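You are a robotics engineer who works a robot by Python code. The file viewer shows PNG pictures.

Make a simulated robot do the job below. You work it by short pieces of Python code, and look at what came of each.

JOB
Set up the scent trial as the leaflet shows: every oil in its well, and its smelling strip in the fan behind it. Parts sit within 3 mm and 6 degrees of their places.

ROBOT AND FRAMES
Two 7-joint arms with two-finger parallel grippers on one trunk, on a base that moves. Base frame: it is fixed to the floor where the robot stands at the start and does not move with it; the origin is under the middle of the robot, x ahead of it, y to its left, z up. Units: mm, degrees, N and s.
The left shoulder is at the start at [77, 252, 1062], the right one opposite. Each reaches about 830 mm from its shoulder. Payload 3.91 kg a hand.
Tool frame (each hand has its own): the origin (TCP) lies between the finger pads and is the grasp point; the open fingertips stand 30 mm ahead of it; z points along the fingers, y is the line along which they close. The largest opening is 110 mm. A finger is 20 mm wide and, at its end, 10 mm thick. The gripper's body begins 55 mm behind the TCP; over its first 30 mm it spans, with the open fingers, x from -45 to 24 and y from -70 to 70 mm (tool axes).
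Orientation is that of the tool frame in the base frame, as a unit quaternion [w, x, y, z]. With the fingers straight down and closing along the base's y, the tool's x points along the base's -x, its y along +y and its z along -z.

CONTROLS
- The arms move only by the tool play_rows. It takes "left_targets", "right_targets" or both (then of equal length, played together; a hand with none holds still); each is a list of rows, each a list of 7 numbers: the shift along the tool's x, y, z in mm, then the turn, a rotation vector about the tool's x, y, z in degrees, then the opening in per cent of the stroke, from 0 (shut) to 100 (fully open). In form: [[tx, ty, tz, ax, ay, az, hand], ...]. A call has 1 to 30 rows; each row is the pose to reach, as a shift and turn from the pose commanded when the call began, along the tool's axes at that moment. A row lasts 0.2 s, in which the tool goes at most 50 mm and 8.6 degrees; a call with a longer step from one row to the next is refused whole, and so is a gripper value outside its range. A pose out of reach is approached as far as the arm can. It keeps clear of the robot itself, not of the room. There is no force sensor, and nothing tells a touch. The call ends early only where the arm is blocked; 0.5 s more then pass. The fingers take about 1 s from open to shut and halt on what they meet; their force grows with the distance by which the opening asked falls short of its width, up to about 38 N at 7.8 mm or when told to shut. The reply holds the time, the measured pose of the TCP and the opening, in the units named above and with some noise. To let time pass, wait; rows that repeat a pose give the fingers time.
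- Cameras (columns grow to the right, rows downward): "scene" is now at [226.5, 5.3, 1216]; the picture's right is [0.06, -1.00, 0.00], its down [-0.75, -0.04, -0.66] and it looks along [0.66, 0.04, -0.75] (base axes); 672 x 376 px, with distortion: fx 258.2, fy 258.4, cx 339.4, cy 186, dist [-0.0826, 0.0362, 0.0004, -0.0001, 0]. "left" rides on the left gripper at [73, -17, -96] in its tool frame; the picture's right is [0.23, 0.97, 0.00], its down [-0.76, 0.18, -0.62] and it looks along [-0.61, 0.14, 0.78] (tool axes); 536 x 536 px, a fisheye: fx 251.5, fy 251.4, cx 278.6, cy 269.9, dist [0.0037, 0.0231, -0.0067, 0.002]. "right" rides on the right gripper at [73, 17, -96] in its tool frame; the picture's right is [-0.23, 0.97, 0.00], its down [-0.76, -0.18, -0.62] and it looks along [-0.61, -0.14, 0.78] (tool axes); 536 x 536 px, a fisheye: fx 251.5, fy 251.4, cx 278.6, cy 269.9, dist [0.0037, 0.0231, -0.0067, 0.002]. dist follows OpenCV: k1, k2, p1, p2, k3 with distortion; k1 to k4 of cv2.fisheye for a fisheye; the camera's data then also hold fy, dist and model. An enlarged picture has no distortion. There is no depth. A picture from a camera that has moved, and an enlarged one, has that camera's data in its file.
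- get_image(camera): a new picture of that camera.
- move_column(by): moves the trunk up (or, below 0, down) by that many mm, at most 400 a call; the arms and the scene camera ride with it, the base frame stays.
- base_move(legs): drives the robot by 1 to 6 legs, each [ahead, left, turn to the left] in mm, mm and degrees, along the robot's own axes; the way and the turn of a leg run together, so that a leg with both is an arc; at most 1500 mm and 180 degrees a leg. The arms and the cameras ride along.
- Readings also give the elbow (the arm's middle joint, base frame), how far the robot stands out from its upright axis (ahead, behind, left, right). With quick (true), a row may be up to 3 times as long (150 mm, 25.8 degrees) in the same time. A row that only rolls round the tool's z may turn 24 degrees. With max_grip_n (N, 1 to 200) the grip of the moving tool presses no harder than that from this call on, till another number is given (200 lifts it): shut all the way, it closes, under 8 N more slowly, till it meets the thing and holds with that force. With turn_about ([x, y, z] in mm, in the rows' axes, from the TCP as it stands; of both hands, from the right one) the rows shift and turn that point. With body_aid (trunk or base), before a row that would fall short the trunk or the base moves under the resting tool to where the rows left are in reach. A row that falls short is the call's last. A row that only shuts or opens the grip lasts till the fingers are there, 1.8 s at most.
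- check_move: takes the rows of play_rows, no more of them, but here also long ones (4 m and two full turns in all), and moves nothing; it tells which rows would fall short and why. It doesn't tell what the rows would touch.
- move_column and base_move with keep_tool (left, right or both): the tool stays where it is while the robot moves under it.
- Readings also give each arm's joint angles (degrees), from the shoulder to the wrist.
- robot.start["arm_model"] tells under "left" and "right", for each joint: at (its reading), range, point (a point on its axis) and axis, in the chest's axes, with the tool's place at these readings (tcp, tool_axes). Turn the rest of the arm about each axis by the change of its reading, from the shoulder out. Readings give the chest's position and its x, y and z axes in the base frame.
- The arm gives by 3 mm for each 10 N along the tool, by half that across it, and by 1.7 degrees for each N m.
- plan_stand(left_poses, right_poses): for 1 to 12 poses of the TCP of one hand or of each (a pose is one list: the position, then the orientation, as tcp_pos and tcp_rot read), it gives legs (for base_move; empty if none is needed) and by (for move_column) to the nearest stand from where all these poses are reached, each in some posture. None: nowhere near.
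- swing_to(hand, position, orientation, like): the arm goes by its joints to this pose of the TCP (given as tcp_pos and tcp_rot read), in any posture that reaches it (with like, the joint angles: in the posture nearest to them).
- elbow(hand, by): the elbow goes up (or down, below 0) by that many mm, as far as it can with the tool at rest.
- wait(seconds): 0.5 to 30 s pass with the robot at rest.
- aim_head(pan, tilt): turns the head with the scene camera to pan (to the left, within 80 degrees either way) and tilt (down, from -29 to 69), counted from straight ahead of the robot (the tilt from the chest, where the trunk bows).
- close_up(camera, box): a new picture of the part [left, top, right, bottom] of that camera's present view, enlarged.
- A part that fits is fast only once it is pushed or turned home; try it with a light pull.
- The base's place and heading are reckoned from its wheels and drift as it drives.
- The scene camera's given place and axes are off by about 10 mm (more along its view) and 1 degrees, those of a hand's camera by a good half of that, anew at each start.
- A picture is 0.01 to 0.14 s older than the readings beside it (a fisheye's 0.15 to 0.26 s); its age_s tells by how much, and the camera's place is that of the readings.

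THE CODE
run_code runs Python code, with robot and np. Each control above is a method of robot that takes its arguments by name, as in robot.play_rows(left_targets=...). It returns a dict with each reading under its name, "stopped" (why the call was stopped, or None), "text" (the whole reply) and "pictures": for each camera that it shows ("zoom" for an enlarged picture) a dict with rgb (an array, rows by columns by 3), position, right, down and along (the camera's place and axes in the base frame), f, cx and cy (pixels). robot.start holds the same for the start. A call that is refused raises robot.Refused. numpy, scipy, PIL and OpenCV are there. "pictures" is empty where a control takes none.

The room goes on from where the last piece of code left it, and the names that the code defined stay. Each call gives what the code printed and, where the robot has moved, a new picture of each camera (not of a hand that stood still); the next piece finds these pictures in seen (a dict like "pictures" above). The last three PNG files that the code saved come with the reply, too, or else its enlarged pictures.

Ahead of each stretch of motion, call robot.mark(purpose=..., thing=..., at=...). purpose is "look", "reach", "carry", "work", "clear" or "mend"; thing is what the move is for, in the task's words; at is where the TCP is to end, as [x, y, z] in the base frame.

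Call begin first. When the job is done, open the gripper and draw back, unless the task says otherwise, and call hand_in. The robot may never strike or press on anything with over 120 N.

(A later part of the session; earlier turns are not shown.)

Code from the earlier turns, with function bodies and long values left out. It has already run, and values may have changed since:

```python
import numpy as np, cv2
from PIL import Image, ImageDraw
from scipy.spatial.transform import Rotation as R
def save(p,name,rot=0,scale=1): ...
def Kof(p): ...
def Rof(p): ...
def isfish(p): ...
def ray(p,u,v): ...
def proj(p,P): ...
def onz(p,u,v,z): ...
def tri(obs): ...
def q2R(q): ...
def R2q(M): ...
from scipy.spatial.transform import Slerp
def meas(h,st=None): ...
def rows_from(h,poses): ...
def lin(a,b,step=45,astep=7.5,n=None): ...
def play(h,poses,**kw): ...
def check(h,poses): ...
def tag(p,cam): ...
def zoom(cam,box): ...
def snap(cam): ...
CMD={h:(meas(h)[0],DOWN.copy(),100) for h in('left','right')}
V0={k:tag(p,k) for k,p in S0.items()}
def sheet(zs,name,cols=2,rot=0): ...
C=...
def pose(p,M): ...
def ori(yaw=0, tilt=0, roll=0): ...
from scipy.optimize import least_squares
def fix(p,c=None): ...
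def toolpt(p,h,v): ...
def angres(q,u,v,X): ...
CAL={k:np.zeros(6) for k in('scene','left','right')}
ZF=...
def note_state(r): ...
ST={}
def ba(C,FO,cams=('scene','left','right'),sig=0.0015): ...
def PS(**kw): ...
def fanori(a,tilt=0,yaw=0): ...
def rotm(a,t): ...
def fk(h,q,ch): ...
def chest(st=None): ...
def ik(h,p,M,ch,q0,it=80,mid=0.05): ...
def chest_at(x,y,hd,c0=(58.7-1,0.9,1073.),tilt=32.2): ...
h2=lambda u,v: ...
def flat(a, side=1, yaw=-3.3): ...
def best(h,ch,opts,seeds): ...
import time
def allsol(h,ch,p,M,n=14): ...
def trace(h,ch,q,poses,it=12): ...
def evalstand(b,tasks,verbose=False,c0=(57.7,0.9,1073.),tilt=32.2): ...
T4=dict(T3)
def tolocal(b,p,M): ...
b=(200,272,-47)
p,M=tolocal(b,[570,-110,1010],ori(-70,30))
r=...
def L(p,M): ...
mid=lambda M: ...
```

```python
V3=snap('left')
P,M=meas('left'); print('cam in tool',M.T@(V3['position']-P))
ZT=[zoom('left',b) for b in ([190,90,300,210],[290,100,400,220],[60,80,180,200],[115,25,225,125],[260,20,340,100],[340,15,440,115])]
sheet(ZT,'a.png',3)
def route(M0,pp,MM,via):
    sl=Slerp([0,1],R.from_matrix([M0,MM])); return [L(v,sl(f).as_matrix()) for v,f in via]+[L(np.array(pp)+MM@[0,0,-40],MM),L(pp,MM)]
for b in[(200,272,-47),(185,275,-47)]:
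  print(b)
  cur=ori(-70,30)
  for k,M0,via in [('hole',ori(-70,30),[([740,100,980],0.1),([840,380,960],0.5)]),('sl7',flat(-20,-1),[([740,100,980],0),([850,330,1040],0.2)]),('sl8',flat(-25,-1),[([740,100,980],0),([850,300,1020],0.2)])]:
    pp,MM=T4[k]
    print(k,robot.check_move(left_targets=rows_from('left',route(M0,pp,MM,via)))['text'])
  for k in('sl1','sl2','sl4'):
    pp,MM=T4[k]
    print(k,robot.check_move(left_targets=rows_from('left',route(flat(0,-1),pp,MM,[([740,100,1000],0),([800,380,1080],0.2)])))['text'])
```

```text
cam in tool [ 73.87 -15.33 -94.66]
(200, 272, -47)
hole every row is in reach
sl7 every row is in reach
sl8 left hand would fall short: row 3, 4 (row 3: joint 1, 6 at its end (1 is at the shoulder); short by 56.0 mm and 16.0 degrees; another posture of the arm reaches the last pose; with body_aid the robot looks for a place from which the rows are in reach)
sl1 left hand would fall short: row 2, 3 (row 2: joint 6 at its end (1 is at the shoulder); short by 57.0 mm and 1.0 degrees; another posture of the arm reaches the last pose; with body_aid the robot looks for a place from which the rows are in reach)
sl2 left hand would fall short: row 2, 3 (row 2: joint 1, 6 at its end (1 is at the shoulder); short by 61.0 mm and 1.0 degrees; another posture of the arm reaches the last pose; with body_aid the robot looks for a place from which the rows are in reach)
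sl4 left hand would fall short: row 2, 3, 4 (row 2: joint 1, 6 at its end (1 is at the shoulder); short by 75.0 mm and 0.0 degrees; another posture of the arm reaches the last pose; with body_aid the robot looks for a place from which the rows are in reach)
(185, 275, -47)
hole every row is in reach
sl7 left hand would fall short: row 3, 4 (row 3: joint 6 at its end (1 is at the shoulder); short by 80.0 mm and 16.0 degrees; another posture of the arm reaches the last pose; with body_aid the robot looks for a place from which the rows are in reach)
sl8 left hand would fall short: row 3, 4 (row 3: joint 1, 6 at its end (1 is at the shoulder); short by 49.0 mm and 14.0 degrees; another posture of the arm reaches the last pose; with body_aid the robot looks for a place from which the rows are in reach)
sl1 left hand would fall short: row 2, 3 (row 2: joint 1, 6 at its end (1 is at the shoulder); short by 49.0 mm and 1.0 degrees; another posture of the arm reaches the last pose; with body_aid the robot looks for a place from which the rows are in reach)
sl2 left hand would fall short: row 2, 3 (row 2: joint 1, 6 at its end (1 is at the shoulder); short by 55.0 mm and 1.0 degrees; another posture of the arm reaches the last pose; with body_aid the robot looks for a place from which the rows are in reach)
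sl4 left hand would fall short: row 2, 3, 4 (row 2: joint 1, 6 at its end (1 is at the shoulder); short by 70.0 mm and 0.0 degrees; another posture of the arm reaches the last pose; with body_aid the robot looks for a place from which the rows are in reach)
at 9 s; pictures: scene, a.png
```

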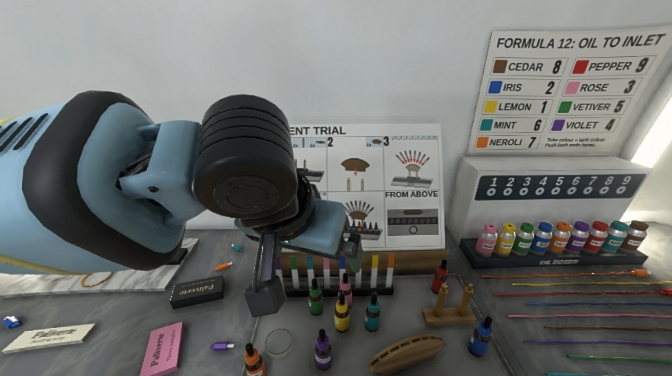

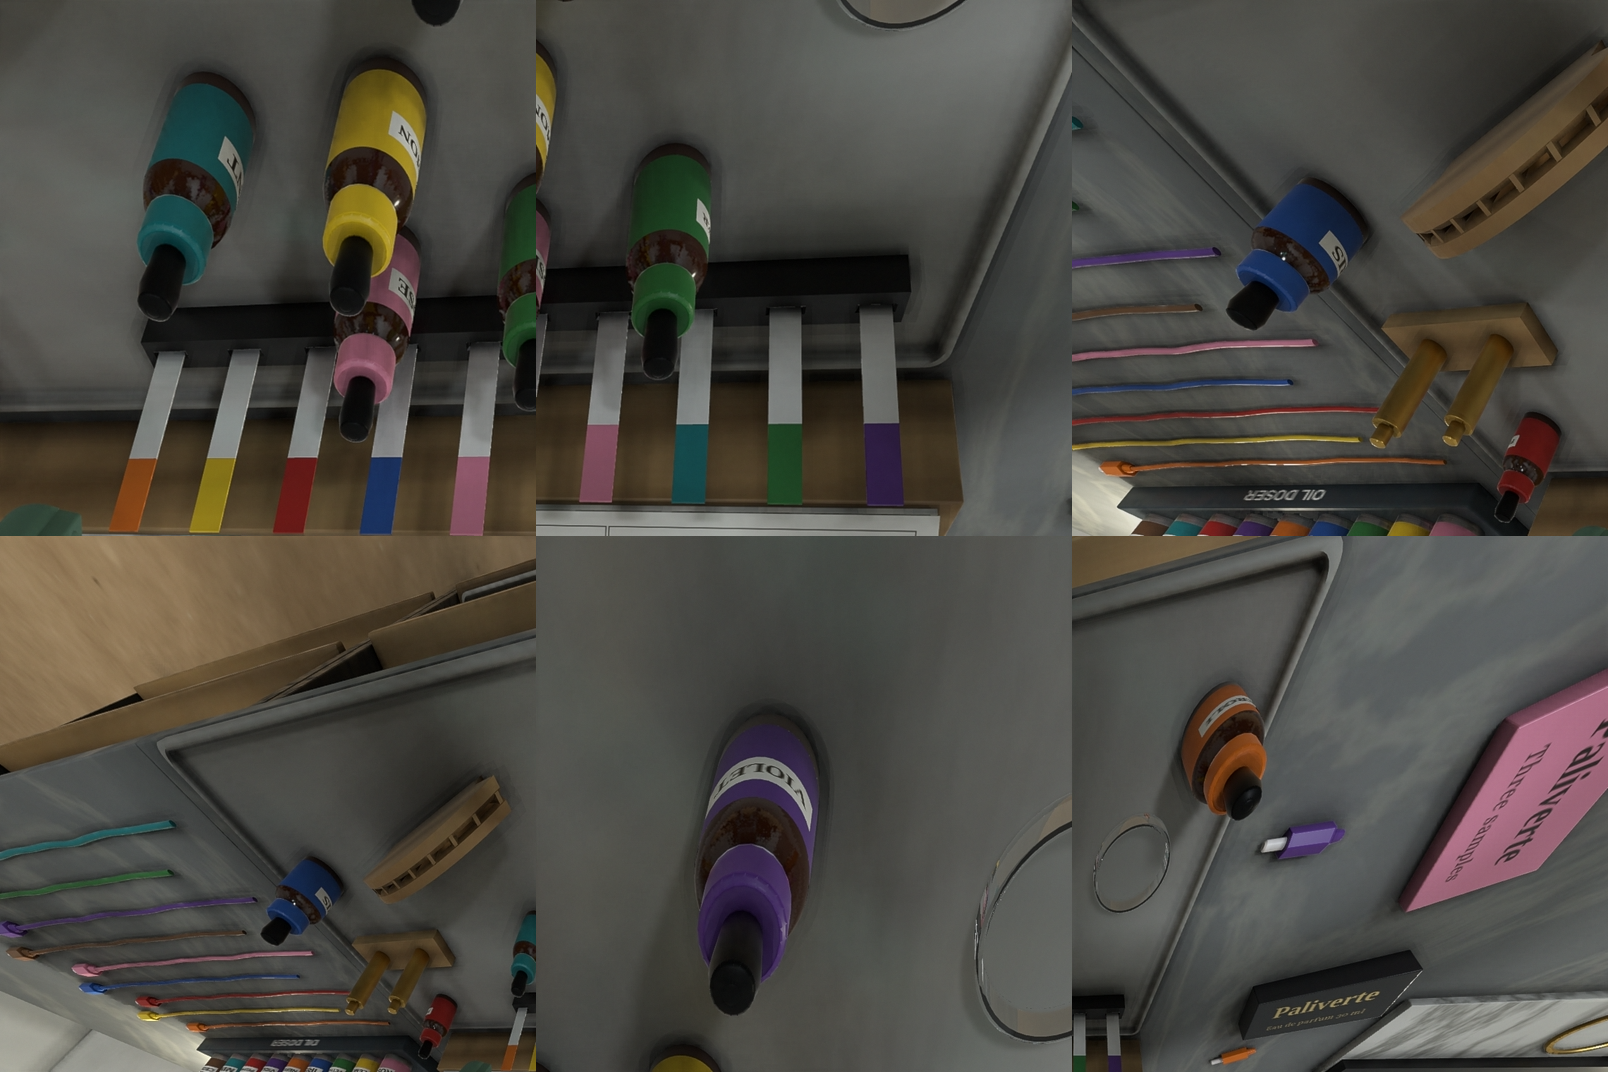

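```python
robot.mark(purpose='reach',thing='post',at=[532,10,1120])
r=robot.move_column(by=110); note_state(r); print(r['text'])
```

```text
t: 10.9
left_tcp_pos: [532.7, 11.4, 1118.5]
left_tcp_rot: [0.251, 0.194, 0.947, -0.053]
left_finger_gap: 109.7
left_joint angles: [103.9, 15.1, -60.5, 100.6, 60.4, -100.5, 50.6]
left_elbow: [377.3, 316.3, 1140.2]
right_tcp_pos: [340.1, -369.2, 1186.2]
right_tcp_rot: [-0.002, 0.0, 1.0, 0.0]
right_finger_gap: 110.0
right_joint angles: [143.1, 75.6, -85.1, 120.9, -63.9, 114.9, -128.5]
right_elbow: [147.6, -568.9, 1239.0]
trunk travel left (down, up): [-435.0, 79.0]
robot x, y, heading: [1.0, -0.7, -0.3]
stands out: [579.0, 280.0, 382.0, 636.0]
chest position: [34.6, 0.6, 1185.0]
chest axes: [[0.9228, 0.0, -0.3853], [0.0, 1.0, 0.0001], [0.3853, -0.0001, 0.9228]]
head pan, tilt: [-4.9, 25.0]
at 11 s; pictures: scene, right, left
```

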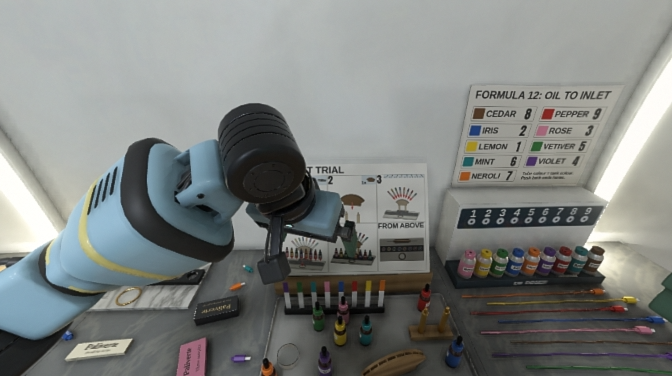

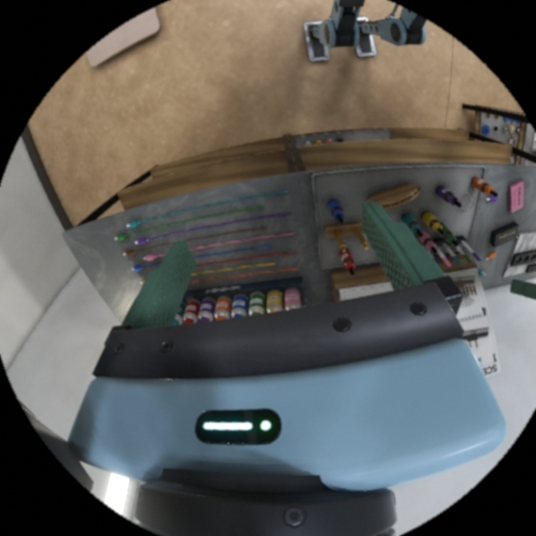

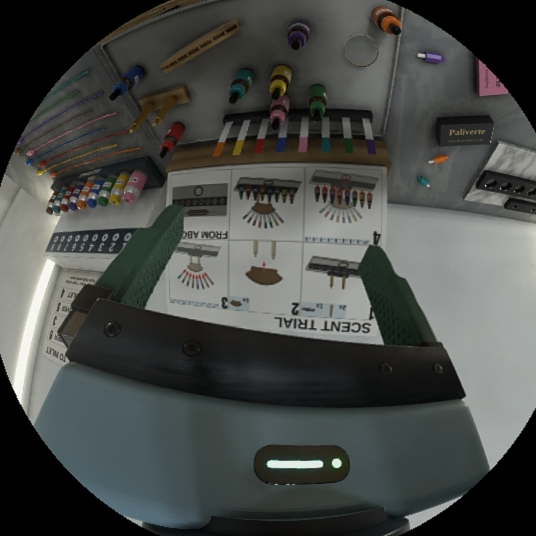

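```python
CMD['left']=(*meas('left'),100); CMD['right']=(*meas('right'),100)
V4=snap('left'); P,M=meas('left'); print('cam in tool',M.T@(V4['position']-P))
KW=dict(c0=(33.6,1.3,1185.),tilt=22.66)
for b in[(220,260,-45),(240,260,-45),(240,230,-40),(260,230,-40),(230,250,-47),(220,240,-45)]:
    ch=chest_at(*b,**KW); print(b,np.round(ch[0]+ch[1]@[20,252,0]),evalstand(b,T4,**KW))
for b in[(225,250,-45),(240,240,-43)]:
  print(b)
  for k in ['post2','red','blue','fan','s8','s1','orange']: print(k,robot.check_move(left_targets=rows_from('left',[L(*T4[k])]))['text'])
  for k,M0,via in [('hole',ori(-70,30),[([740,100,980],0.1),([840,380,960],0.5)]),('w1',ori(-70,20),[([700,100,980],0.1),([760,380,960],0.5)]),('sl7',flat(-20,-1),[([740,100,980],0),([830,330,1040],0.2)]),('sl8',flat(-25,-1),[([740,100,980],0),([830,300,1020],0.2)])]:
    pp,MM=T4[k]
    print(k,robot.check_move(left_targets=rows_from('left',route(M0,pp,MM,via)))['text'])
  for k in('sl1','sl2','sl4','fanP'):
    pp,MM=T4[k]
    print(k,robot.check_move(left_targets=rows_from('left',route(flat(0,-1),pp,MM,[([740,100,1000],0),([810,380,1060],0.2)])))['text'])
```

```text
cam in tool [ 73.42 -16.82 -95.29]
(220, 260, -45) [ 436.  402. 1177.] {'post2': 9, 'red': 1, 'blue': 4, 'fan': 17, 's8': 26, 's1': 31, 'hole': 31, 'fanP': 36, 'sl1': 19, 'sl4': 29, 'sl8': 32, 'w1': 26, 'w7': 28, 'orange': 19, 'ring': 24, 'sl7': 32, 'sl2': 25}
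(240, 260, -45) [ 456.  402. 1177.] {'post2': 8, 'red': 6, 'blue': 3, 'fan': 15, 's8': 26, 's1': 28, 'hole': 29, 'fanP': 34, 'sl1': 20, 'sl4': 27, 'sl8': 31, 'w1': 25, 'w7': 24, 'orange': 18, 'ring': 21, 'sl7': 31, 'sl2': 26}
(240, 230, -40) [ 443.  391. 1177.] {'post2': 7, 'red': 7, 'blue': 2, 'fan': 14, 's8': 24, 's1': 28, 'hole': 33, 'fanP': 39, 'sl1': 18, 'sl4': 32, 'sl8': 12, 'w1': 28, 'w7': 28, 'orange': 16, 'ring': 24, 'sl7': 33, 'sl2': 25}
(260, 230, -40) [ 463.  391. 1177.] {'post2': 6, 'red': 7, 'blue': 1, 'fan': 12, 's8': 23, 's1': 26, 'hole': 30, 'fanP': 36, 'sl1': 20, 'sl4': 29, 'sl8': 30, 'w1': 26, 'w7': 24, 'orange': 16, 'ring': 21, 'sl7': 31, 'sl2': 25}
(230, 250, -47) [ 451.  385. 1177.] {'post2': 15, 'red': 15, 'blue': 10, 'fan': 21, 's8': 32, 's1': 26, 'hole': 28, 'fanP': 32, 'sl1': 18, 'sl4': 25, 'sl8': 31, 'w1': 23, 'w7': 26, 'orange': 15, 'ring': 24, 'sl7': 30, 'sl2': 24}
(220, 240, -45) [ 436.  382. 1177.] {'post2': 14, 'red': 14, 'blue': 10, 'fan': 20, 's8': 30, 's1': 28, 'hole': 30, 'fanP': 35, 'sl1': 17, 'sl4': 29, 'sl8': 32, 'w1': 26, 'w7': 30, 'orange': 15, 'ring': 26, 'sl7': 32, 'sl2': 23}
(225, 250, -45)
post2 every row is in reach
red every row is in reach
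blue every row is in reach
fan every row is in reach
s8 every row is in reach
s1 every row is in reach
orange every row is in reach
hole every row is in reach
w1 every row is in reach
sl7 every row is in reach
sl8 every row is in reach
sl1 every row is in reach
sl2 every row is in reach
sl4 every row is in reach
fanP every row is in reach
(240, 240, -43)
post2 every row is in reach
red every row is in reach
blue every row is in reach
fan every row is in reach
s8 every row is in reach
s1 every row is in reach
orange every row is in reach
hole every row is in reach
w1 left hand would fall short: row 2, 3 (row 2: joint 4 at its end (1 is at the shoulder); short by 129.0 mm and 16.0 degrees; another posture of the arm reaches the last pose; with body_aid the robot looks for a place from which the rows are in reach)
sl7 every row is in reach
sl8 every row is in reach
sl1 every row is in reach
sl2 every row is in reach
sl4 every row is in reach
fanP every row is in reach
at 11 s; pictures: scene
```

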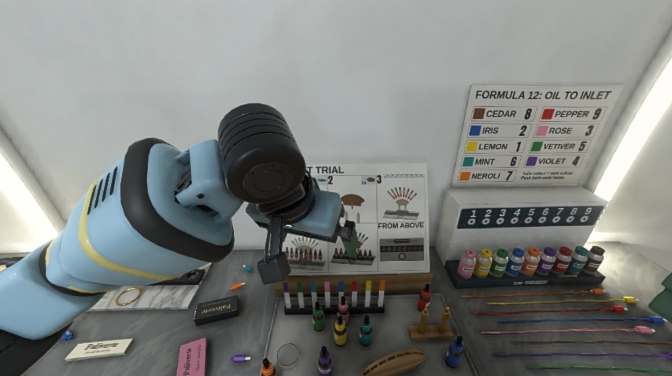

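```python
x0,y0,h0=ST['robot x, y, heading']; b=(222,243,-46)
th=np.radians(b[2]-h0); V=np.array([[np.sin(th),-(1-np.cos(th))],[1-np.cos(th),np.sin(th)]])/th
d=R.from_euler('z',-h0,degrees=True).as_matrix()[:2,:2]@[b[0]-x0,b[1]-y0]; al=np.linalg.solve(V,d); print(al)
robot.mark(purpose='reach',thing='post',at=[600,-132,1118])
r=robot.base_move(legs=[[float(al[0]),float(al[1]),float(np.degrees(th))]]); note_state(r); print(r['text'])
```

```text
[110.3  319.36]
t: 14.4
left_tcp_pos: [596.2, -130.0, 1119.8]
left_tcp_rot: [0.212, 0.545, 0.798, -0.146]
left_finger_gap: 109.7
left_joint angles: [104.1, 15.1, -60.6, 100.7, 60.5, -100.6, 50.7]
left_elbow: [708.7, 189.4, 1139.7]
right_tcp_pos: [188.9, -256.4, 1186.8]
right_tcp_rot: [-0.001, 0.388, 0.922, 0.0]
right_finger_gap: 110.0
right_joint angles: [143.3, 75.5, -85.0, 120.9, -63.8, 114.9, -128.4]
right_elbow: [-83.1, -257.5, 1233.9]
trunk travel left (down, up): [-436.0, 78.0]
robot x, y, heading: [216.8, 244.5, -45.8]
stands out: [578.0, 280.0, 381.0, 636.0]
chest position: [240.8, 220.0, 1183.0]
chest axes: [[0.6452, -0.6597, -0.3854], [0.7151, 0.6991, 0.0005], [0.269, -0.2759, 0.9228]]
head pan, tilt: [-4.9, 25.0]
at 14 s; pictures: scene, right, left
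```

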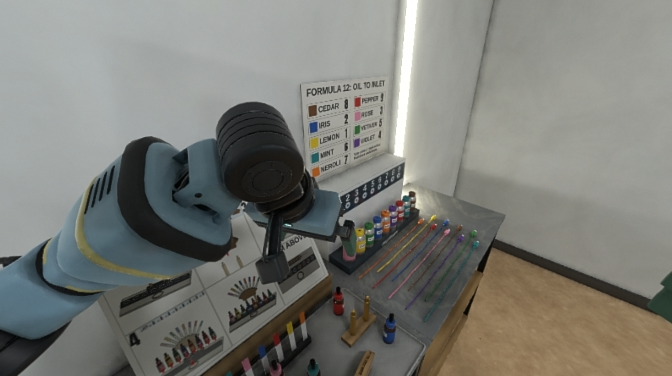

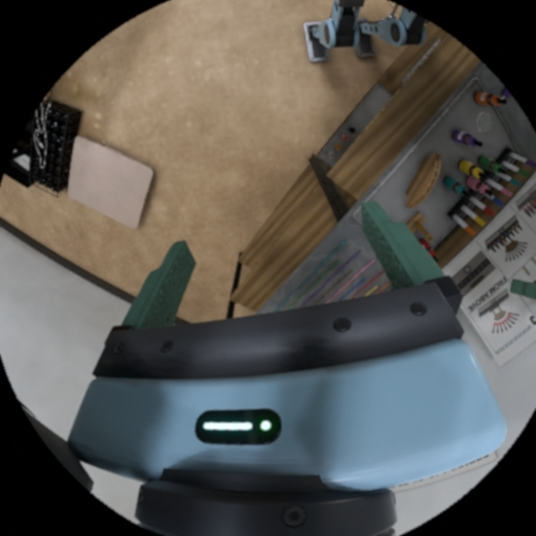

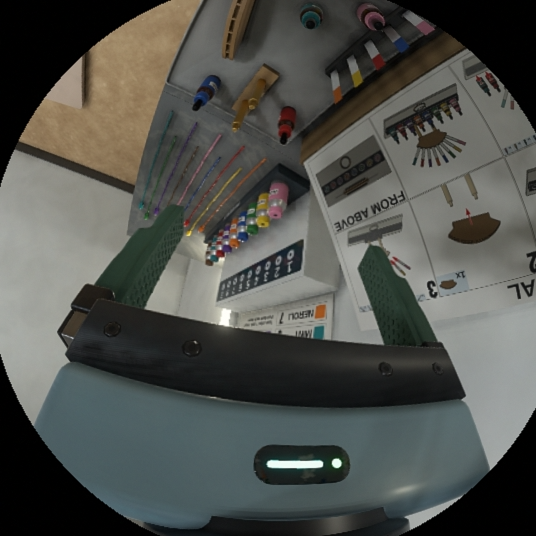

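```python
CMD['left']=(*meas('left'),100)
r=robot.aim_head(pan=52,tilt=52); note_state(r)
V5=snap('scene'); V5l=snap('left'); print(V5['position'],V5['along'],V5['right'])
P,M=meas('left'); print('cam in tool',M.T@(V5l['position']-P),P)
save(V5,'a.png',scale=2)
```

```text
[ 367.5  186.6 1333.9] [ 0.61  0.07 -0.79] [ 0.11 -0.99  0.  ]
cam in tool [ 75.48 -16.86 -95.58] [ 596.9 -128.9 1120.2]
at 16 s; pictures: scene, a.png
```

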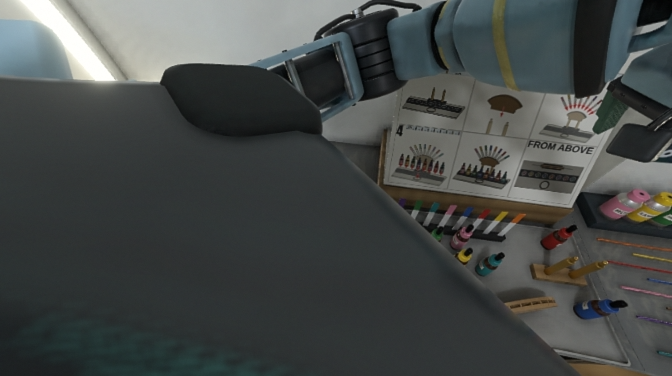

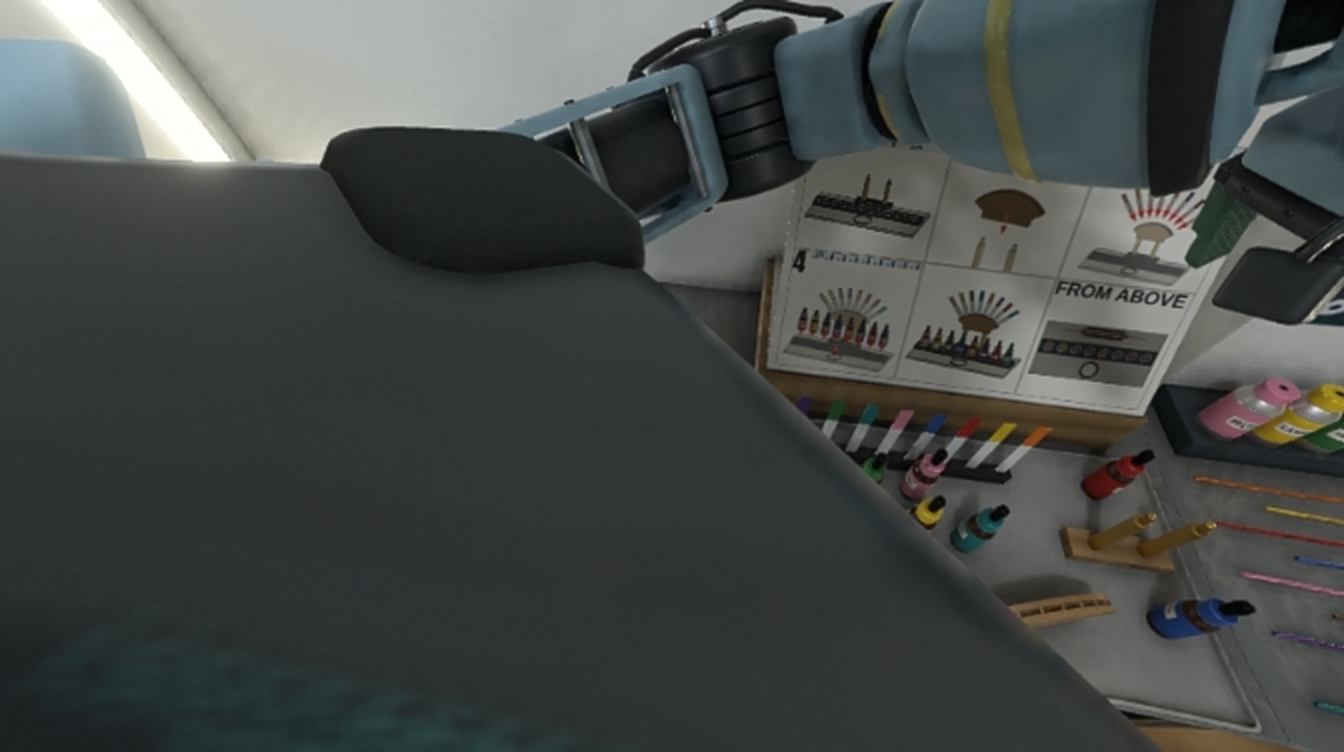

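```python
def around(cam,P,w,ref=None,h=None):
    ref=ref or snap(cam); u,v=proj(fix(ref),P)[0]; h=h or (w if cam!='scene' else w*0.56)
    return zoom(cam,[max(0,u-w/2),max(0,v-h/2),min(ref['rgb'].shape[1],u+w/2),min(ref['rgb'].shape[0],v+h/2)])
def overlay(z,pts,name=None,scale=1,lines=(),fx=True,col=(255,0,0)):
    im=Image.fromarray(z['rgb']).resize((int(z['rgb'].shape[1]*scale),int(z['rgb'].shape[0]*scale)),Image.LANCZOS); d=ImageDraw.Draw(im); q=fix(z) if fx else z
    for P in pts:
        u,v=(proj(q,P)[0]+.5)*scale-.5; d.line([u-4,v,u+4,v],fill=col); d.line([u,v-4,u,v+4],fill=col)
    for Ls in lines:
        uv=(proj(q,Ls)+.5)*scale-.5; d.line([tuple(x) for x in uv],fill=(0,255,255))
    if name: im.save(name)
    return im
def hcat(ims,name,cols=None):
    cols=cols or len(ims); w=max(i.width for i in ims); h=max(i.height for i in ims)
    im=Image.new('RGB',(w*cols,h*((len(ims)+cols-1)//cols)))
    for k,i in enumerate(ims): im.paste(i,((k%cols)*w,(k//cols)*h))
    im.save(name)
old={n:tri([(fix(p),u,v) for p,u,v in C[n]])[0] for n in C}
pts=[old[n] for n in('post1','post2','red','blue','teal','s8','s7','s6')]
t0=time.time()
Z5=[around('left',[570,-255,820],80,V5l),around('scene',[570,-255,820],150,V5),around('left',[640,-120,830],100,V5l),around('scene',[640,-120,830],150,V5)]
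print(time.time()-t0)
hcat([overlay(z,pts) for z in Z5],'a.png',2)
```

```text
5.545202016830444
at 16 s; pictures: a.png
```

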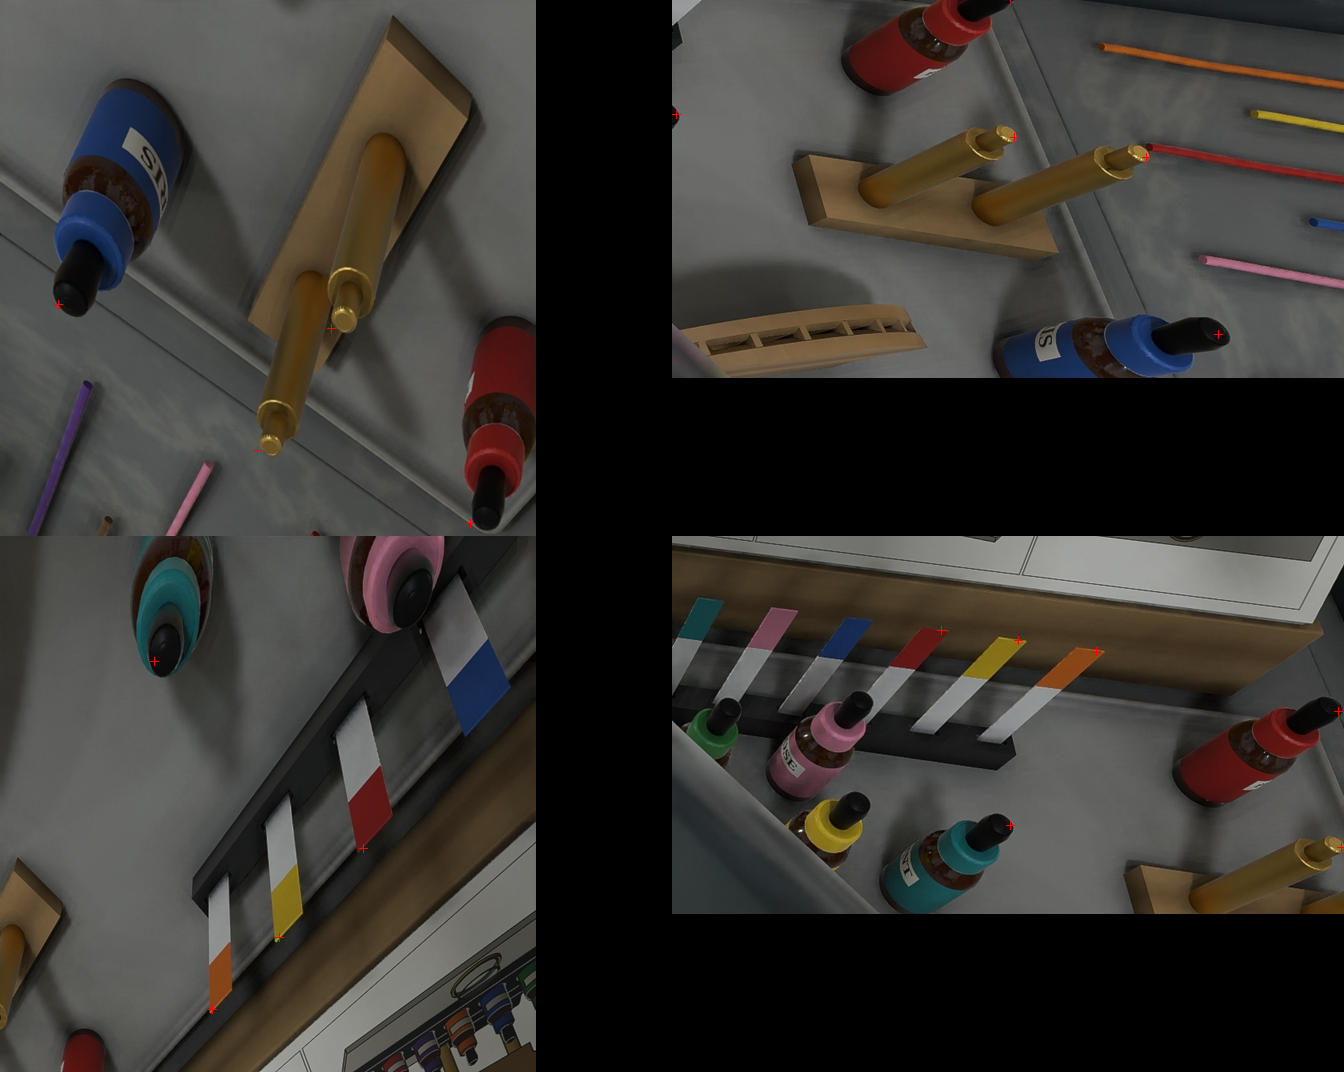

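```python
from scipy.interpolate import PchipInterpolator
def path(h,wps,step=45,astep=7.5,start=None,round_=25,ease=True):
    """flowing path from the commanded pose through waypoints (p,M,g); corners rounded"""
    pts=[start or CMD[h]]+[(np.array(p,float),M,g) for p,M,g in wps]
    dense=[pts[0]]
    for a,b in zip(pts[:-1],pts[1:]): dense+=lin(a,b,step=2,astep=2*astep/step)
    P=np.array([d[0] for d in dense]); Q=R.from_matrix([d[1] for d in dense]).as_quat(); G=np.array([d[2] for d in dense],float)
    for i in range(1,len(Q)):
        if Q[i]@Q[i-1]<0: Q[i]*=-1
    X=np.c_[P,Q,G]; n=len(X); w=int(round_/2); Y=X.copy()
    for i in range(n):
        k=min(w,i,n-1-i); Y[i]=X[i-k:i+k+1].mean(0)
    Rr=R.from_quat(Y[:,3:7]); ds=np.maximum(np.linalg.norm(np.diff(Y[:,:3],axis=0),axis=1)/step,np.degrees((Rr[:-1].inv()*Rr[1:]).magnitude())/astep)+1e-6
    s=np.r_[0,np.cumsum(ds)]; S=s[-1]
    if ease and S>1.0:
        N=int(np.ceil(S+1.2)); v=np.ones(N); v[0]=v[-1]=0.4
    else: N=max(1,int(np.ceil(S))); v=np.ones(N)
    t=np.cumsum(v)/v.sum()*S; Z=np.stack([np.interp(t,s,Y[:,j]) for j in range(8)],1)
    out=[(z[:3],R.from_quat(z[3:7]).as_matrix(),z[7]) for z in Z]; out[-1]=pts[-1]
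    return out
def G(mm): return mm/110*100
def go(wps,chk=True,kw={},**k):
    P=path('left',wps,**k)
    if chk:
        idx=sorted(set(np.linspace(0,len(P)-1,min(30,len(P))).round().astype(int)))
        t=robot.check_move(left_targets=rows_from('left',[P[i] for i in idx]))['text']
        if 'every row' not in t: print('NOT MOVED:',t); return None
    return play('left',P,**kw)
def mark(purpose,thing,at): robot.mark(purpose=purpose,thing=thing,at=[round(float(x),1) for x in at])
N={}
N['post1']=[(Z5[0],345,319),(Z5[1],1005-672,134)]; N['post2']=[(Z5[0],271,444),(Z5[1],1138-672,153)]
for n in N: print(n,*tri([(fix(p),u,v) for p,u,v in N[n]]))
Mp=ori(-70,25); g1=np.array([584,-226,833.])
A=g1-Mp[:,2]*130
mark('reach','post',A)
go([(A,Mp,G(50))])
V6=snap('left'); P,M=meas('left'); print('cam in tool',M.T@(V6['position']-P))
Z6=[around('left',[580,-245,830],80,V6),zoom('left',[190,190,330,330])]
hcat([overlay(z,[]) for z in Z6],'a.png')
```

```text
post1 [ 580.34 -225.07  857.42] [1.0, 1.0]
post2 [ 577.62 -275.21  857.67] [1.3, 1.3]
left t 17.7 pos [ 564.4 -172.2  953.1] err [-0.81  2.17  2.28] rot err [-0.32  0.1  -0.1 ] gap 50.5 J [91.1, 8.9, -72.0, 90.6, 48.8, -87.4, 49.4]
cam in tool [ 73.4  -16.56 -95.83]
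at 18 s; pictures: scene, left, a.png
```

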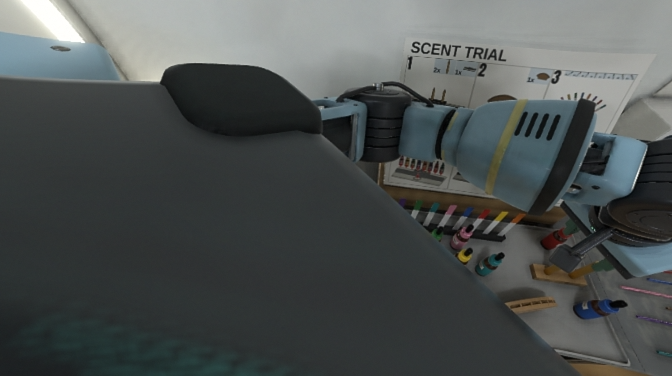

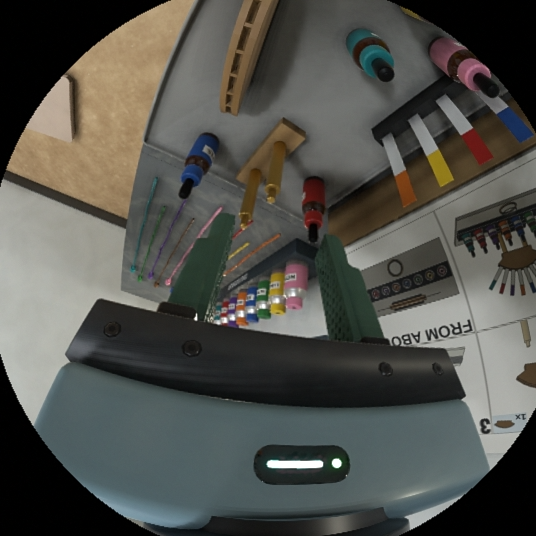

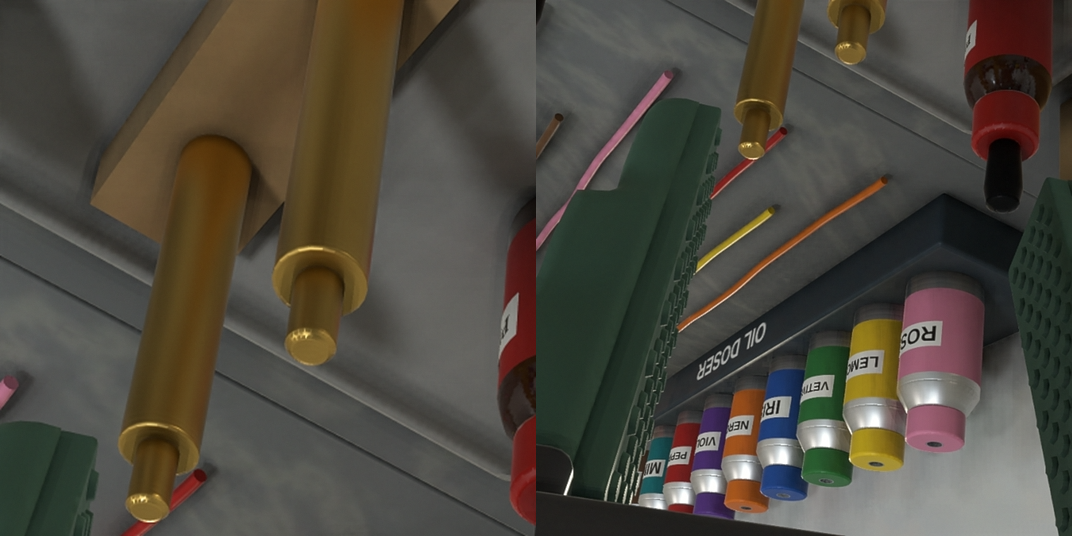

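```python
for i in range(2):
    r=robot.wait(seconds=0.5); note_state(r); v=snap('left'); P,M=meas('left')
    print(ST['t'],P,ST['left_tcp_rot'],v['position'],M.T@(v['position']-P),np.round(M.T@Rof(v),4).ravel(), fk('left',ST['left_joint angles'],chest())[0])
print(V6['position'])
def tiles(ref=None,boxes=None):
    boxes=boxes or [[x,y,x+130,y+130] for y in(10,130) for x in(90,210,330)]+[[400,170,530,300],[210,230,340,340]]
    return [zoom('left',b) for b in boxes]
TL6=tiles(); V6=v
print([round(z['f']) for z in TL6])
sheet(TL6,'a.png',3)
```

```text
18.2 [ 565.  -171.9  952.1] [0.177, 0.56, 0.799, -0.126] [ 513.   -76.9 1008.4] [ 73.05 -16.72 -96.35] [ 0.23 -0.76 -0.61  0.97  0.18  0.14 -0.   -0.62  0.78] [ 565.4  -172.8   951.87]
18.7 [ 565.  -171.8  952.2] [0.177, 0.56, 0.799, -0.126] [ 514.4  -76.7 1007.2] [ 73.25 -15.36 -95.01] [ 0.23 -0.76 -0.61  0.97  0.18  0.14 -0.   -0.62  0.78] [ 564.85 -172.72  952.03]
[ 512.5  -76.9 1008.5]
[284, 492, 280, 658, 897, 683, 492, 987]
at 19 s; pictures: scene, a.png
```

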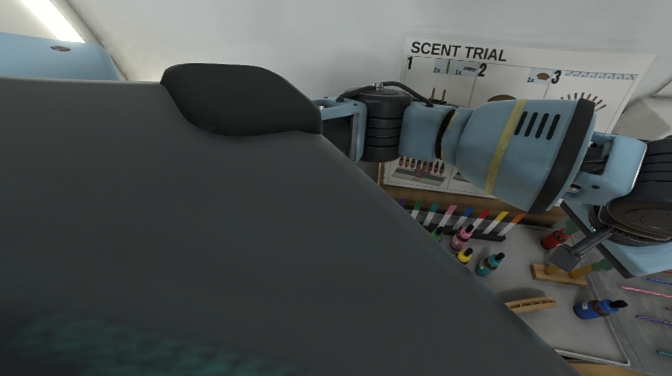

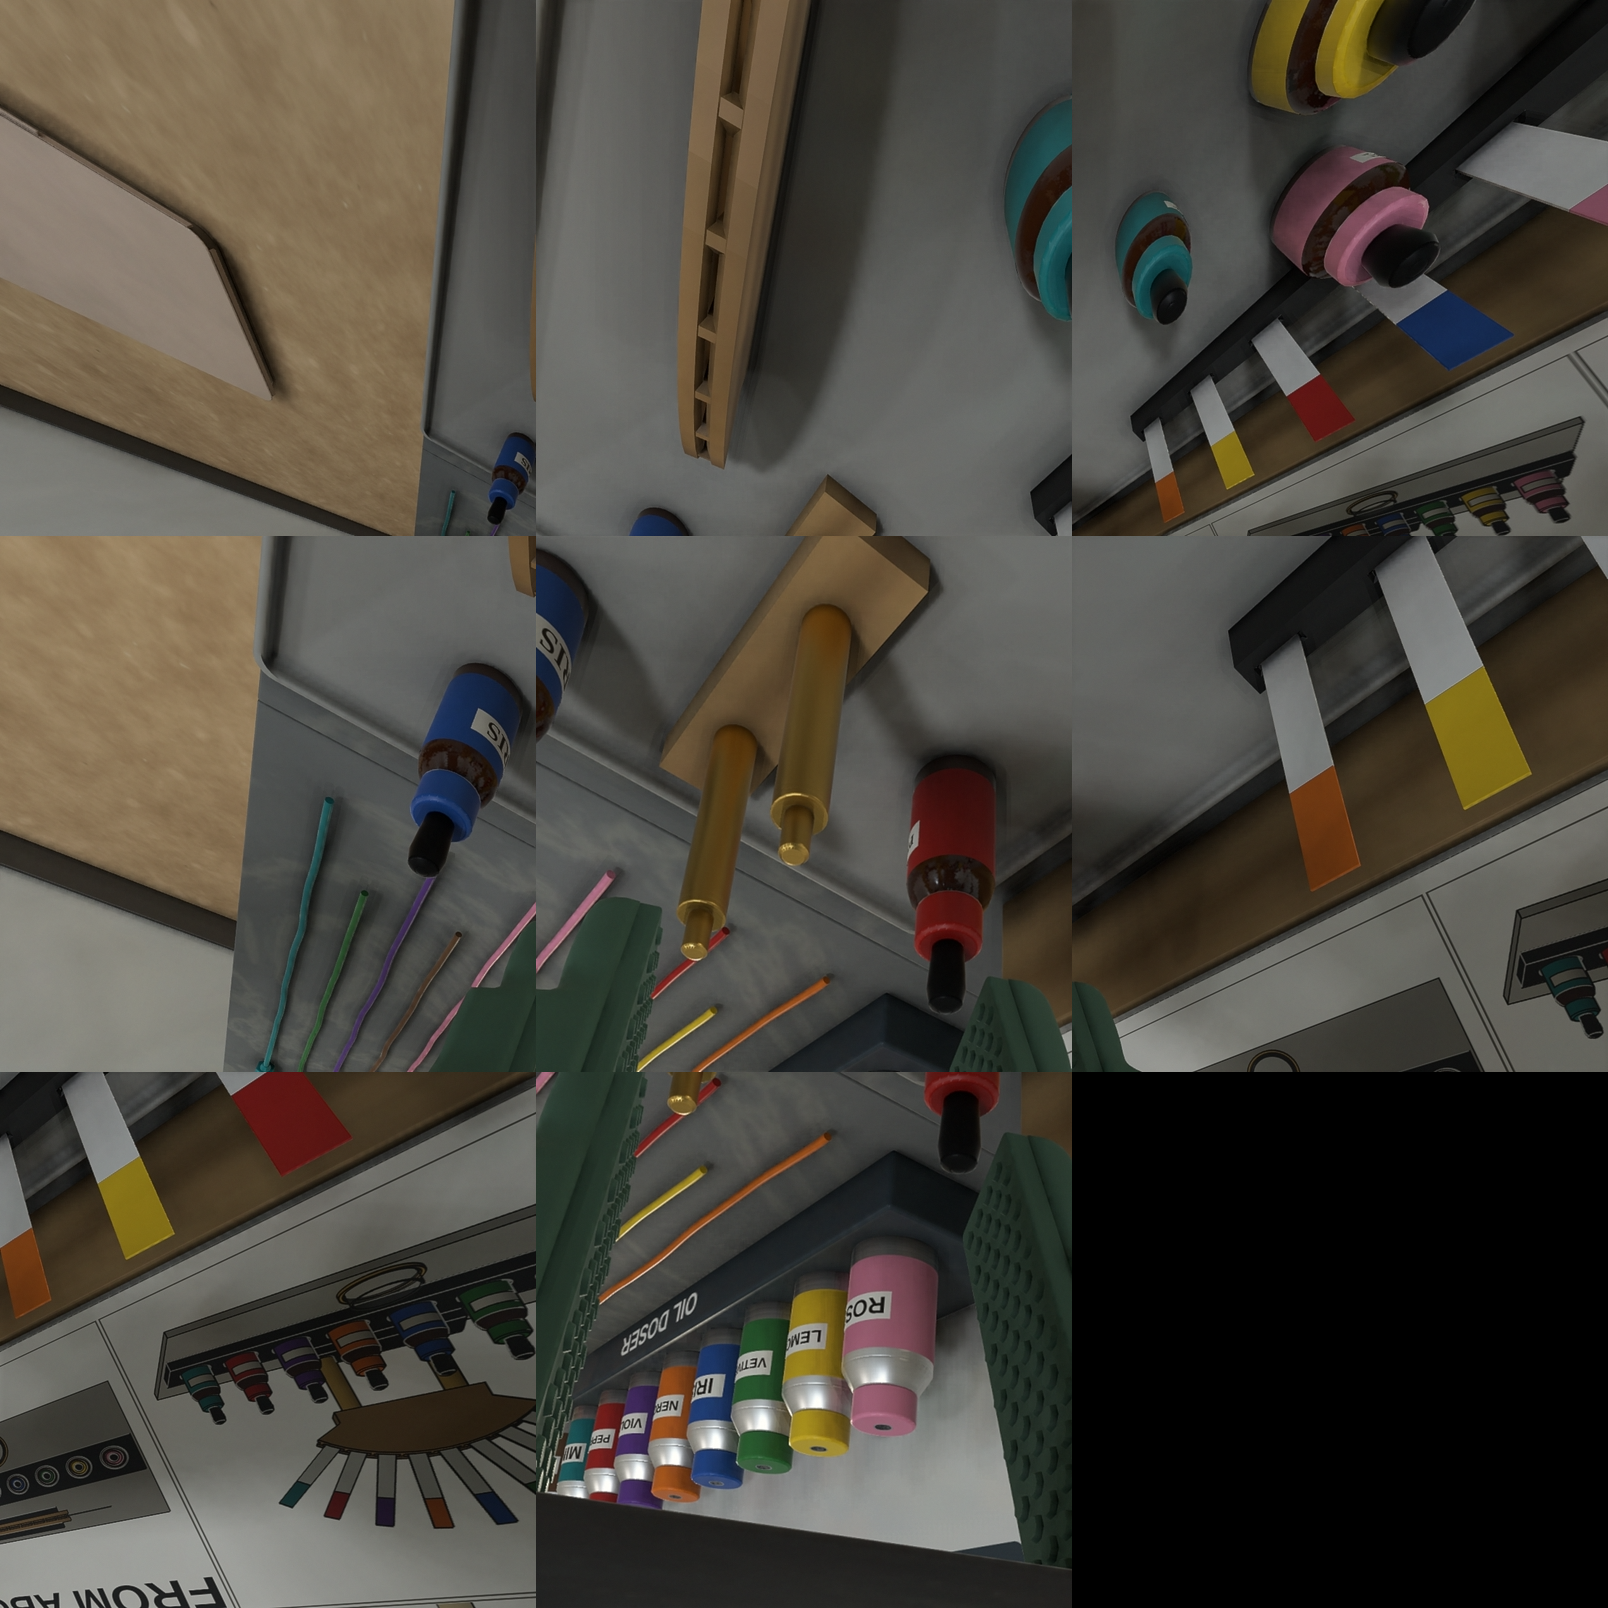

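```python
MN_p=np.array([73.3,-16.6,-95.7]); _a=np.array([[0.226,-0.7625,-0.6063],[0.9741,0.177,0.1405],[0.0,-0.6225,0.7826]]); U,_,Vt=np.linalg.svd(_a); MN_R=U@Vt
fix0=fix
def fix(p,c=None,dp=None):
    if p['cam']!='left': return fix0(p,c)
    if c is None: c=CAL['left']
    P,M=p['pose'] if 'pose' in p else meas('left',p['st'])
    if dp is not None: P=P+dp[:3]; M=R.from_rotvec(dp[3:6],degrees=True).as_matrix()@M
    q=dict(p); q['position']=P+M@(MN_p+MN_R@c[:3]); Q=M@MN_R@R.from_rotvec(c[3:6],degrees=True).as_matrix()
    q['right'],q['down'],q['along']=Q.T; return q
def bear(p,uv):
    uv=np.array(uv,float).reshape(-1,1,2)
    if 'dist' in p:
        xd=(uv[:,0,0]-p['cx'])/p['f']; yd=(uv[:,0,1]-p['cy'])/p['fy']; td=np.hypot(xd,yd); k=p['dist']; t=td.copy()
        for i in range(10): t=t-(t*(1+k[0]*t**2+k[1]*t**4+k[2]*t**6+k[3]*t**8)-td)/(1+3*k[0]*t**2+5*k[1]*t**4+7*k[2]*t**6+9*k[3]*t**8)
        return np.stack([np.sin(t)*xd/td,np.sin(t)*yd/td,np.cos(t)],1)
    d=np.stack([(uv[:,0,0]-p['cx'])/p['f'],(uv[:,0,1]-p['cy'])/p['f'],np.ones(len(uv))],1); return d/np.linalg.norm(d,axis=1)[:,None]
sift=cv2.SIFT_create(contrastThreshold=0.015,enable_precise_upscale=True)
mask=np.zeros((536,536),np.uint8); cv2.circle(mask,(278,270),262,255,-1)
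cv2.fillPoly(mask,[np.array([(0,536),(20,380),(55,290),(140,200),(200,195),(280,215),(340,225),(390,235),(455,335),(536,536)])],0)
def feats(p):
    g=cv2.cvtColor(p['rgb'],cv2.COLOR_RGB2GRAY); k,d=sift.detectAndCompute(g,mask)
    return bear(p,[x.pt for x in k]),np.sqrt(d/d.sum(1,keepdims=True))
def matchv(a,b,tol=0.012):
    for v in(a,b):
        if 'ft' not in v: v['ft']=feats(v)
    qa,qb=fix(a),fix(b); da=a['ft'][0]@Rof(qa).T; db=b['ft'][0]@Rof(qb).T; t=qb['position']-qa['position']
    n=np.cross(t,da); n/=np.linalg.norm(n,axis=1)[:,None]; E=np.abs(n@db.T)
    D=np.sqrt(np.maximum(0,2-2*a['ft'][1]@b['ft'][1].T)); D[E>tol*2]=9
    j=D.argmin(1); s=np.sort(D,1); out=[]
    for i in np.where((s[:,0]<0.75*s[:,1])&(s[:,0]<0.4))[0]:
        if D[:,j[i]].argmin()!=i or E[i,j[i]]>tol: continue
        lam=np.linalg.lstsq(np.c_[da[i],-db[j[i]]],t,rcond=None)[0]
        if lam.min()>60 and lam.max()<2500: out.append((a['ft'][0][i],b['ft'][0][j[i]]))
    return np.array(out)
VW=dict(V0=V0['left'],V3=V3,V4=V4,V5=V5l,V6=V6)
for a,b_ in[('V0','V3'),('V0','V4'),('V3','V4'),('V5','V6'),('V4','V5'),('V3','V6')]: print(a,b_,len(matchv(VW[a],VW[b_])))
Zf=[zoom('left',[200,195,260,255]),zoom('left',[295,215,355,275])]
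g=ST['left_finger_gap']/2
hcat([overlay(z,[toolpt(z,'left',[x,s*g,30]) for x in(-10,10) for s in(-1,1)]) for z in Zf],'a.png')
```

```text
V0 V3 3
V0 V4 9
V3 V4 91
V5 V6 79
V4 V5 23
V3 V6 7
at 19 s; pictures: a.png
```

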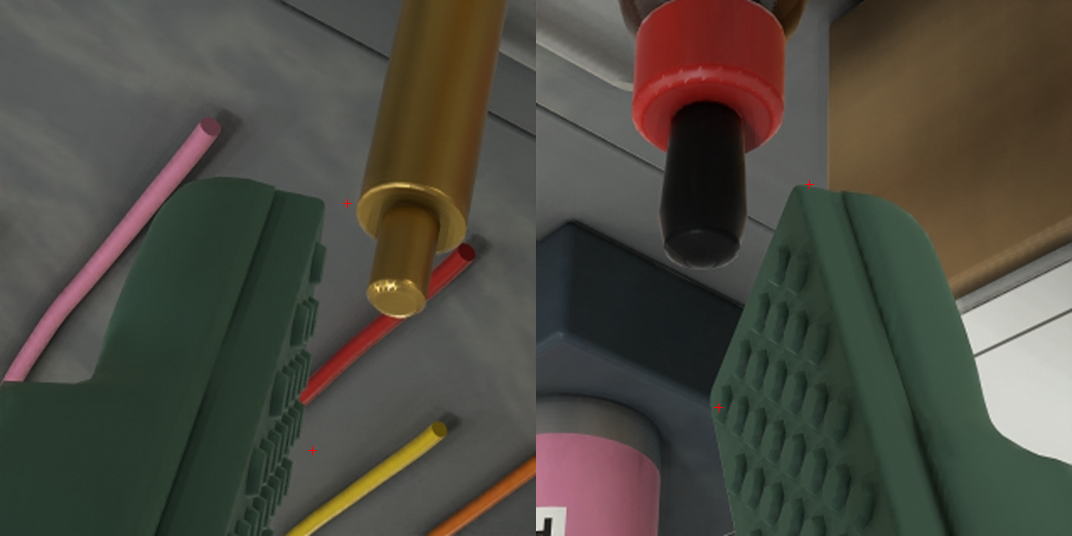

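```python
FT=[(ZF[0],109.7,[10,-1],320,181),(ZF[0],109.7,[-10,-1],322,415),(ZF[1],109.7,[10,1],254,146),(ZF[1],109.7,[-10,1],145,342),
    (Zf[0],50.5,[10,-1],324,198),(Zf[1],50.5,[10,1],259,184),(Zf[1],50.5,[-10,1],173,400)]
def calib(pairs,pts={},unsettled=('V3','V4','V5'),verbose=True):
    names=sorted({n for p in pairs for n in p}); MM={p:matchv(VW[p[0]],VW[p[1]]) for p in pairs}; MM={k:v for k,v in MM.items() if len(v)>5}
    def f(x,parts=False):
        c=x[:6]; off,hw=x[6:8]; dp={n:x[8+6*i:14+6*i] for i,n in enumerate(names)}; Q={n:fix(VW[n],c,dp[n]) for n in names}; ep=[];fr=[];pr=[]
        for (a,b),m in MM.items():
            da=m[:,0]@Rof(Q[a]).T; db=m[:,1]@Rof(Q[b]).T; t=Q[b]['position']-Q[a]['position']; t=t/np.linalg.norm(t)
            na=np.cross(t,da); nb=np.cross(t,db); ep+=list((na*db).sum(1)/np.sqrt((na**2).sum(1)+(nb**2).sum(1))/0.0012)
        for z,gap,(xx,s),u,v in FT:
            X=toolpt(z,'left',[xx+np.sign(xx)*hw,s*(gap/2+off),30]); q=fix(z,c); fr+=list((proj(q,X)[0]-[u,v])/z['f']/0.0015)
        for n in names: pr+=list(dp[n]/(np.array([.7,.7,.7,.12,.12,.12]) if n in unsettled else np.array([.2,.2,.2,.05,.05,.05])))
        pr+=list(c/[6,6,8,.7,.7,.7])+[(off-.4)/.5,hw/.5]
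        if parts: return np.array(ep),np.array(fr),np.array(pr)
        ep=np.array(ep); ep=np.sign(ep)*np.sqrt(2*np.log1p(ep**2/2))
        return np.r_[ep,fr,pr]
    s=least_squares(f,np.r_[CAL['left'],.4,0,np.zeros(6*len(names))]); ep,fr,pr=f(s.x,True); sd=np.sqrt(np.diag(np.linalg.inv(s.jac.T@s.jac)))
    print('cal',s.x[:8],'sd',sd[:8],'\nep med',np.median(np.abs(ep)),len(ep),'fingers',fr)
    if verbose:
        for i,n in enumerate(names): print(n,s.x[8+6*i:14+6*i])
    CAL['left']=s.x[:6]; return s.x
x=calib([('V3','V4'),('V5','V6')])
x=calib([('V3','V4'),('V5','V6')])
N['post1'].append((TL6[4],794-536,853-536)); N['post2'].append((TL6[4],696-536,950-536))
for n in N: print(n,*tri([(fix(p),u,v) for p,u,v in N[n]]),*tri([(fix(p),u,v) for p,u,v in N[n] if p['cam']=='left']))
```

```text
cal [ 0.49 -0.73  1.38  0.35 -0.1   0.13  0.48 -0.14] sd [0.78 0.62 0.73 0.24 0.28 0.1  0.23 0.11] 
ep med 0.5349734996006204 170 fingers [-0.58  0.39  0.4  -1.2  -0.21 -0.66 -0.29  0.93  0.22  0.85  0.32 -0.79  0.16  0.5 ]
V3 [ 0.13  0.36 -0.    0.06  0.03 -0.07]
V4 [-0.13 -0.36  0.   -0.08 -0.02  0.07]
V5 [-0.02  0.11 -0.03  0.04  0.07 -0.03]
V6 [ 0.   -0.01  0.   -0.01 -0.01  0.01]
cal [ 0.49 -0.72  1.38  0.36 -0.1   0.13  0.48 -0.14] sd [0.78 0.62 0.73 0.24 0.28 0.1  0.23 0.11] 
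ep med 0.5349052126283059 169 fingers [-0.58  0.39  0.4  -1.2  -0.21 -0.66 -0.28  0.93  0.22  0.85  0.32 -0.79  0.16  0.5 ]
V3 [ 0.14  0.36 -0.    0.05  0.03 -0.07]
V4 [-0.14 -0.36  0.   -0.07 -0.02  0.07]
V5 [-0.02  0.11 -0.03  0.04  0.07 -0.03]
V6 [ 0.   -0.01  0.   -0.01 -0.01  0.01]
post1 [ 580.79 -226.16  856.28] [0.6, 0.9, 0.3] [ 581.   -225.68  856.31] [0.1, 0.1]
post2 [ 577.93 -276.54  856.32] [0.7, 1.2, 0.6] [ 577.95 -275.4   856.66] [0.1, 0.1]
at 19 s; pictures: none, as the robot has not moved
```

```python
def rebase():
    P,M=meas('left'); CMD['left']=(P,M,CMD['left'][2])
def settle(t=0.5):
    r=robot.wait(seconds=t); note_state(r); P,M=meas('left')
    print('settled',P,'err',P-CMD['left'][0],R.from_matrix(M@CMD['left'][1].T).as_rotvec(degrees=True),'gap',ST['left_finger_gap'])
rebase()
g1=np.array([581,-225.7,828.]); B=g1-Mp[:,2]*58
mark('reach','post',B)
go([(B,Mp,G(32))]); settle()
V7=snap('left'); VW['V7']=V7
Z7=[around('left',[580,-235,840],70,V7),around('left',[581,-226,785],70,V7),zoom('left',[220,190,320,290])]
def circ(c,r,ax=(0,0,1),n=48):
    ax=np.array(ax,float); ax/=np.linalg.norm(ax); a=np.cross(ax,[1,0,0] if abs(ax[0])<.9 else [0,1,0]); a/=np.linalg.norm(a); b=np.cross(ax,a); t=np.linspace(0,2*np.pi,n+1)
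    return np.array(c,float)+r*(np.cos(t)[:,None]*a+np.sin(t)[:,None]*b)
g=ST['left_finger_gap']/2+.5
hcat([overlay(z,[[581,-225.7,856.3],[578,-275.4,856.6]]+[toolpt(z,'left',[x,s*g,30]) for x in(-9.9,9.9) for s in(-1,1)],lines=[circ([581,-225.7,844.3],6.5),circ([581,-225.7,774],6.5)]) for z in Z7],'a.png')
```

```text
left t 19.6 pos [ 575.2 -204.3  879.5] err [ 2.58 -1.63 -1.07] rot err [ 0.02  0.   -0.05] gap 32.3 J [86.4, 4.4, -74.8, 76.7, 44.4, -77.3, 44.0]
settled [ 575.2 -204.2  879.8] err [ 2.58 -1.53 -0.77] [-0.12 -0.    0.01] gap 32.3
at 20 s; pictures: scene, left, a.png
```

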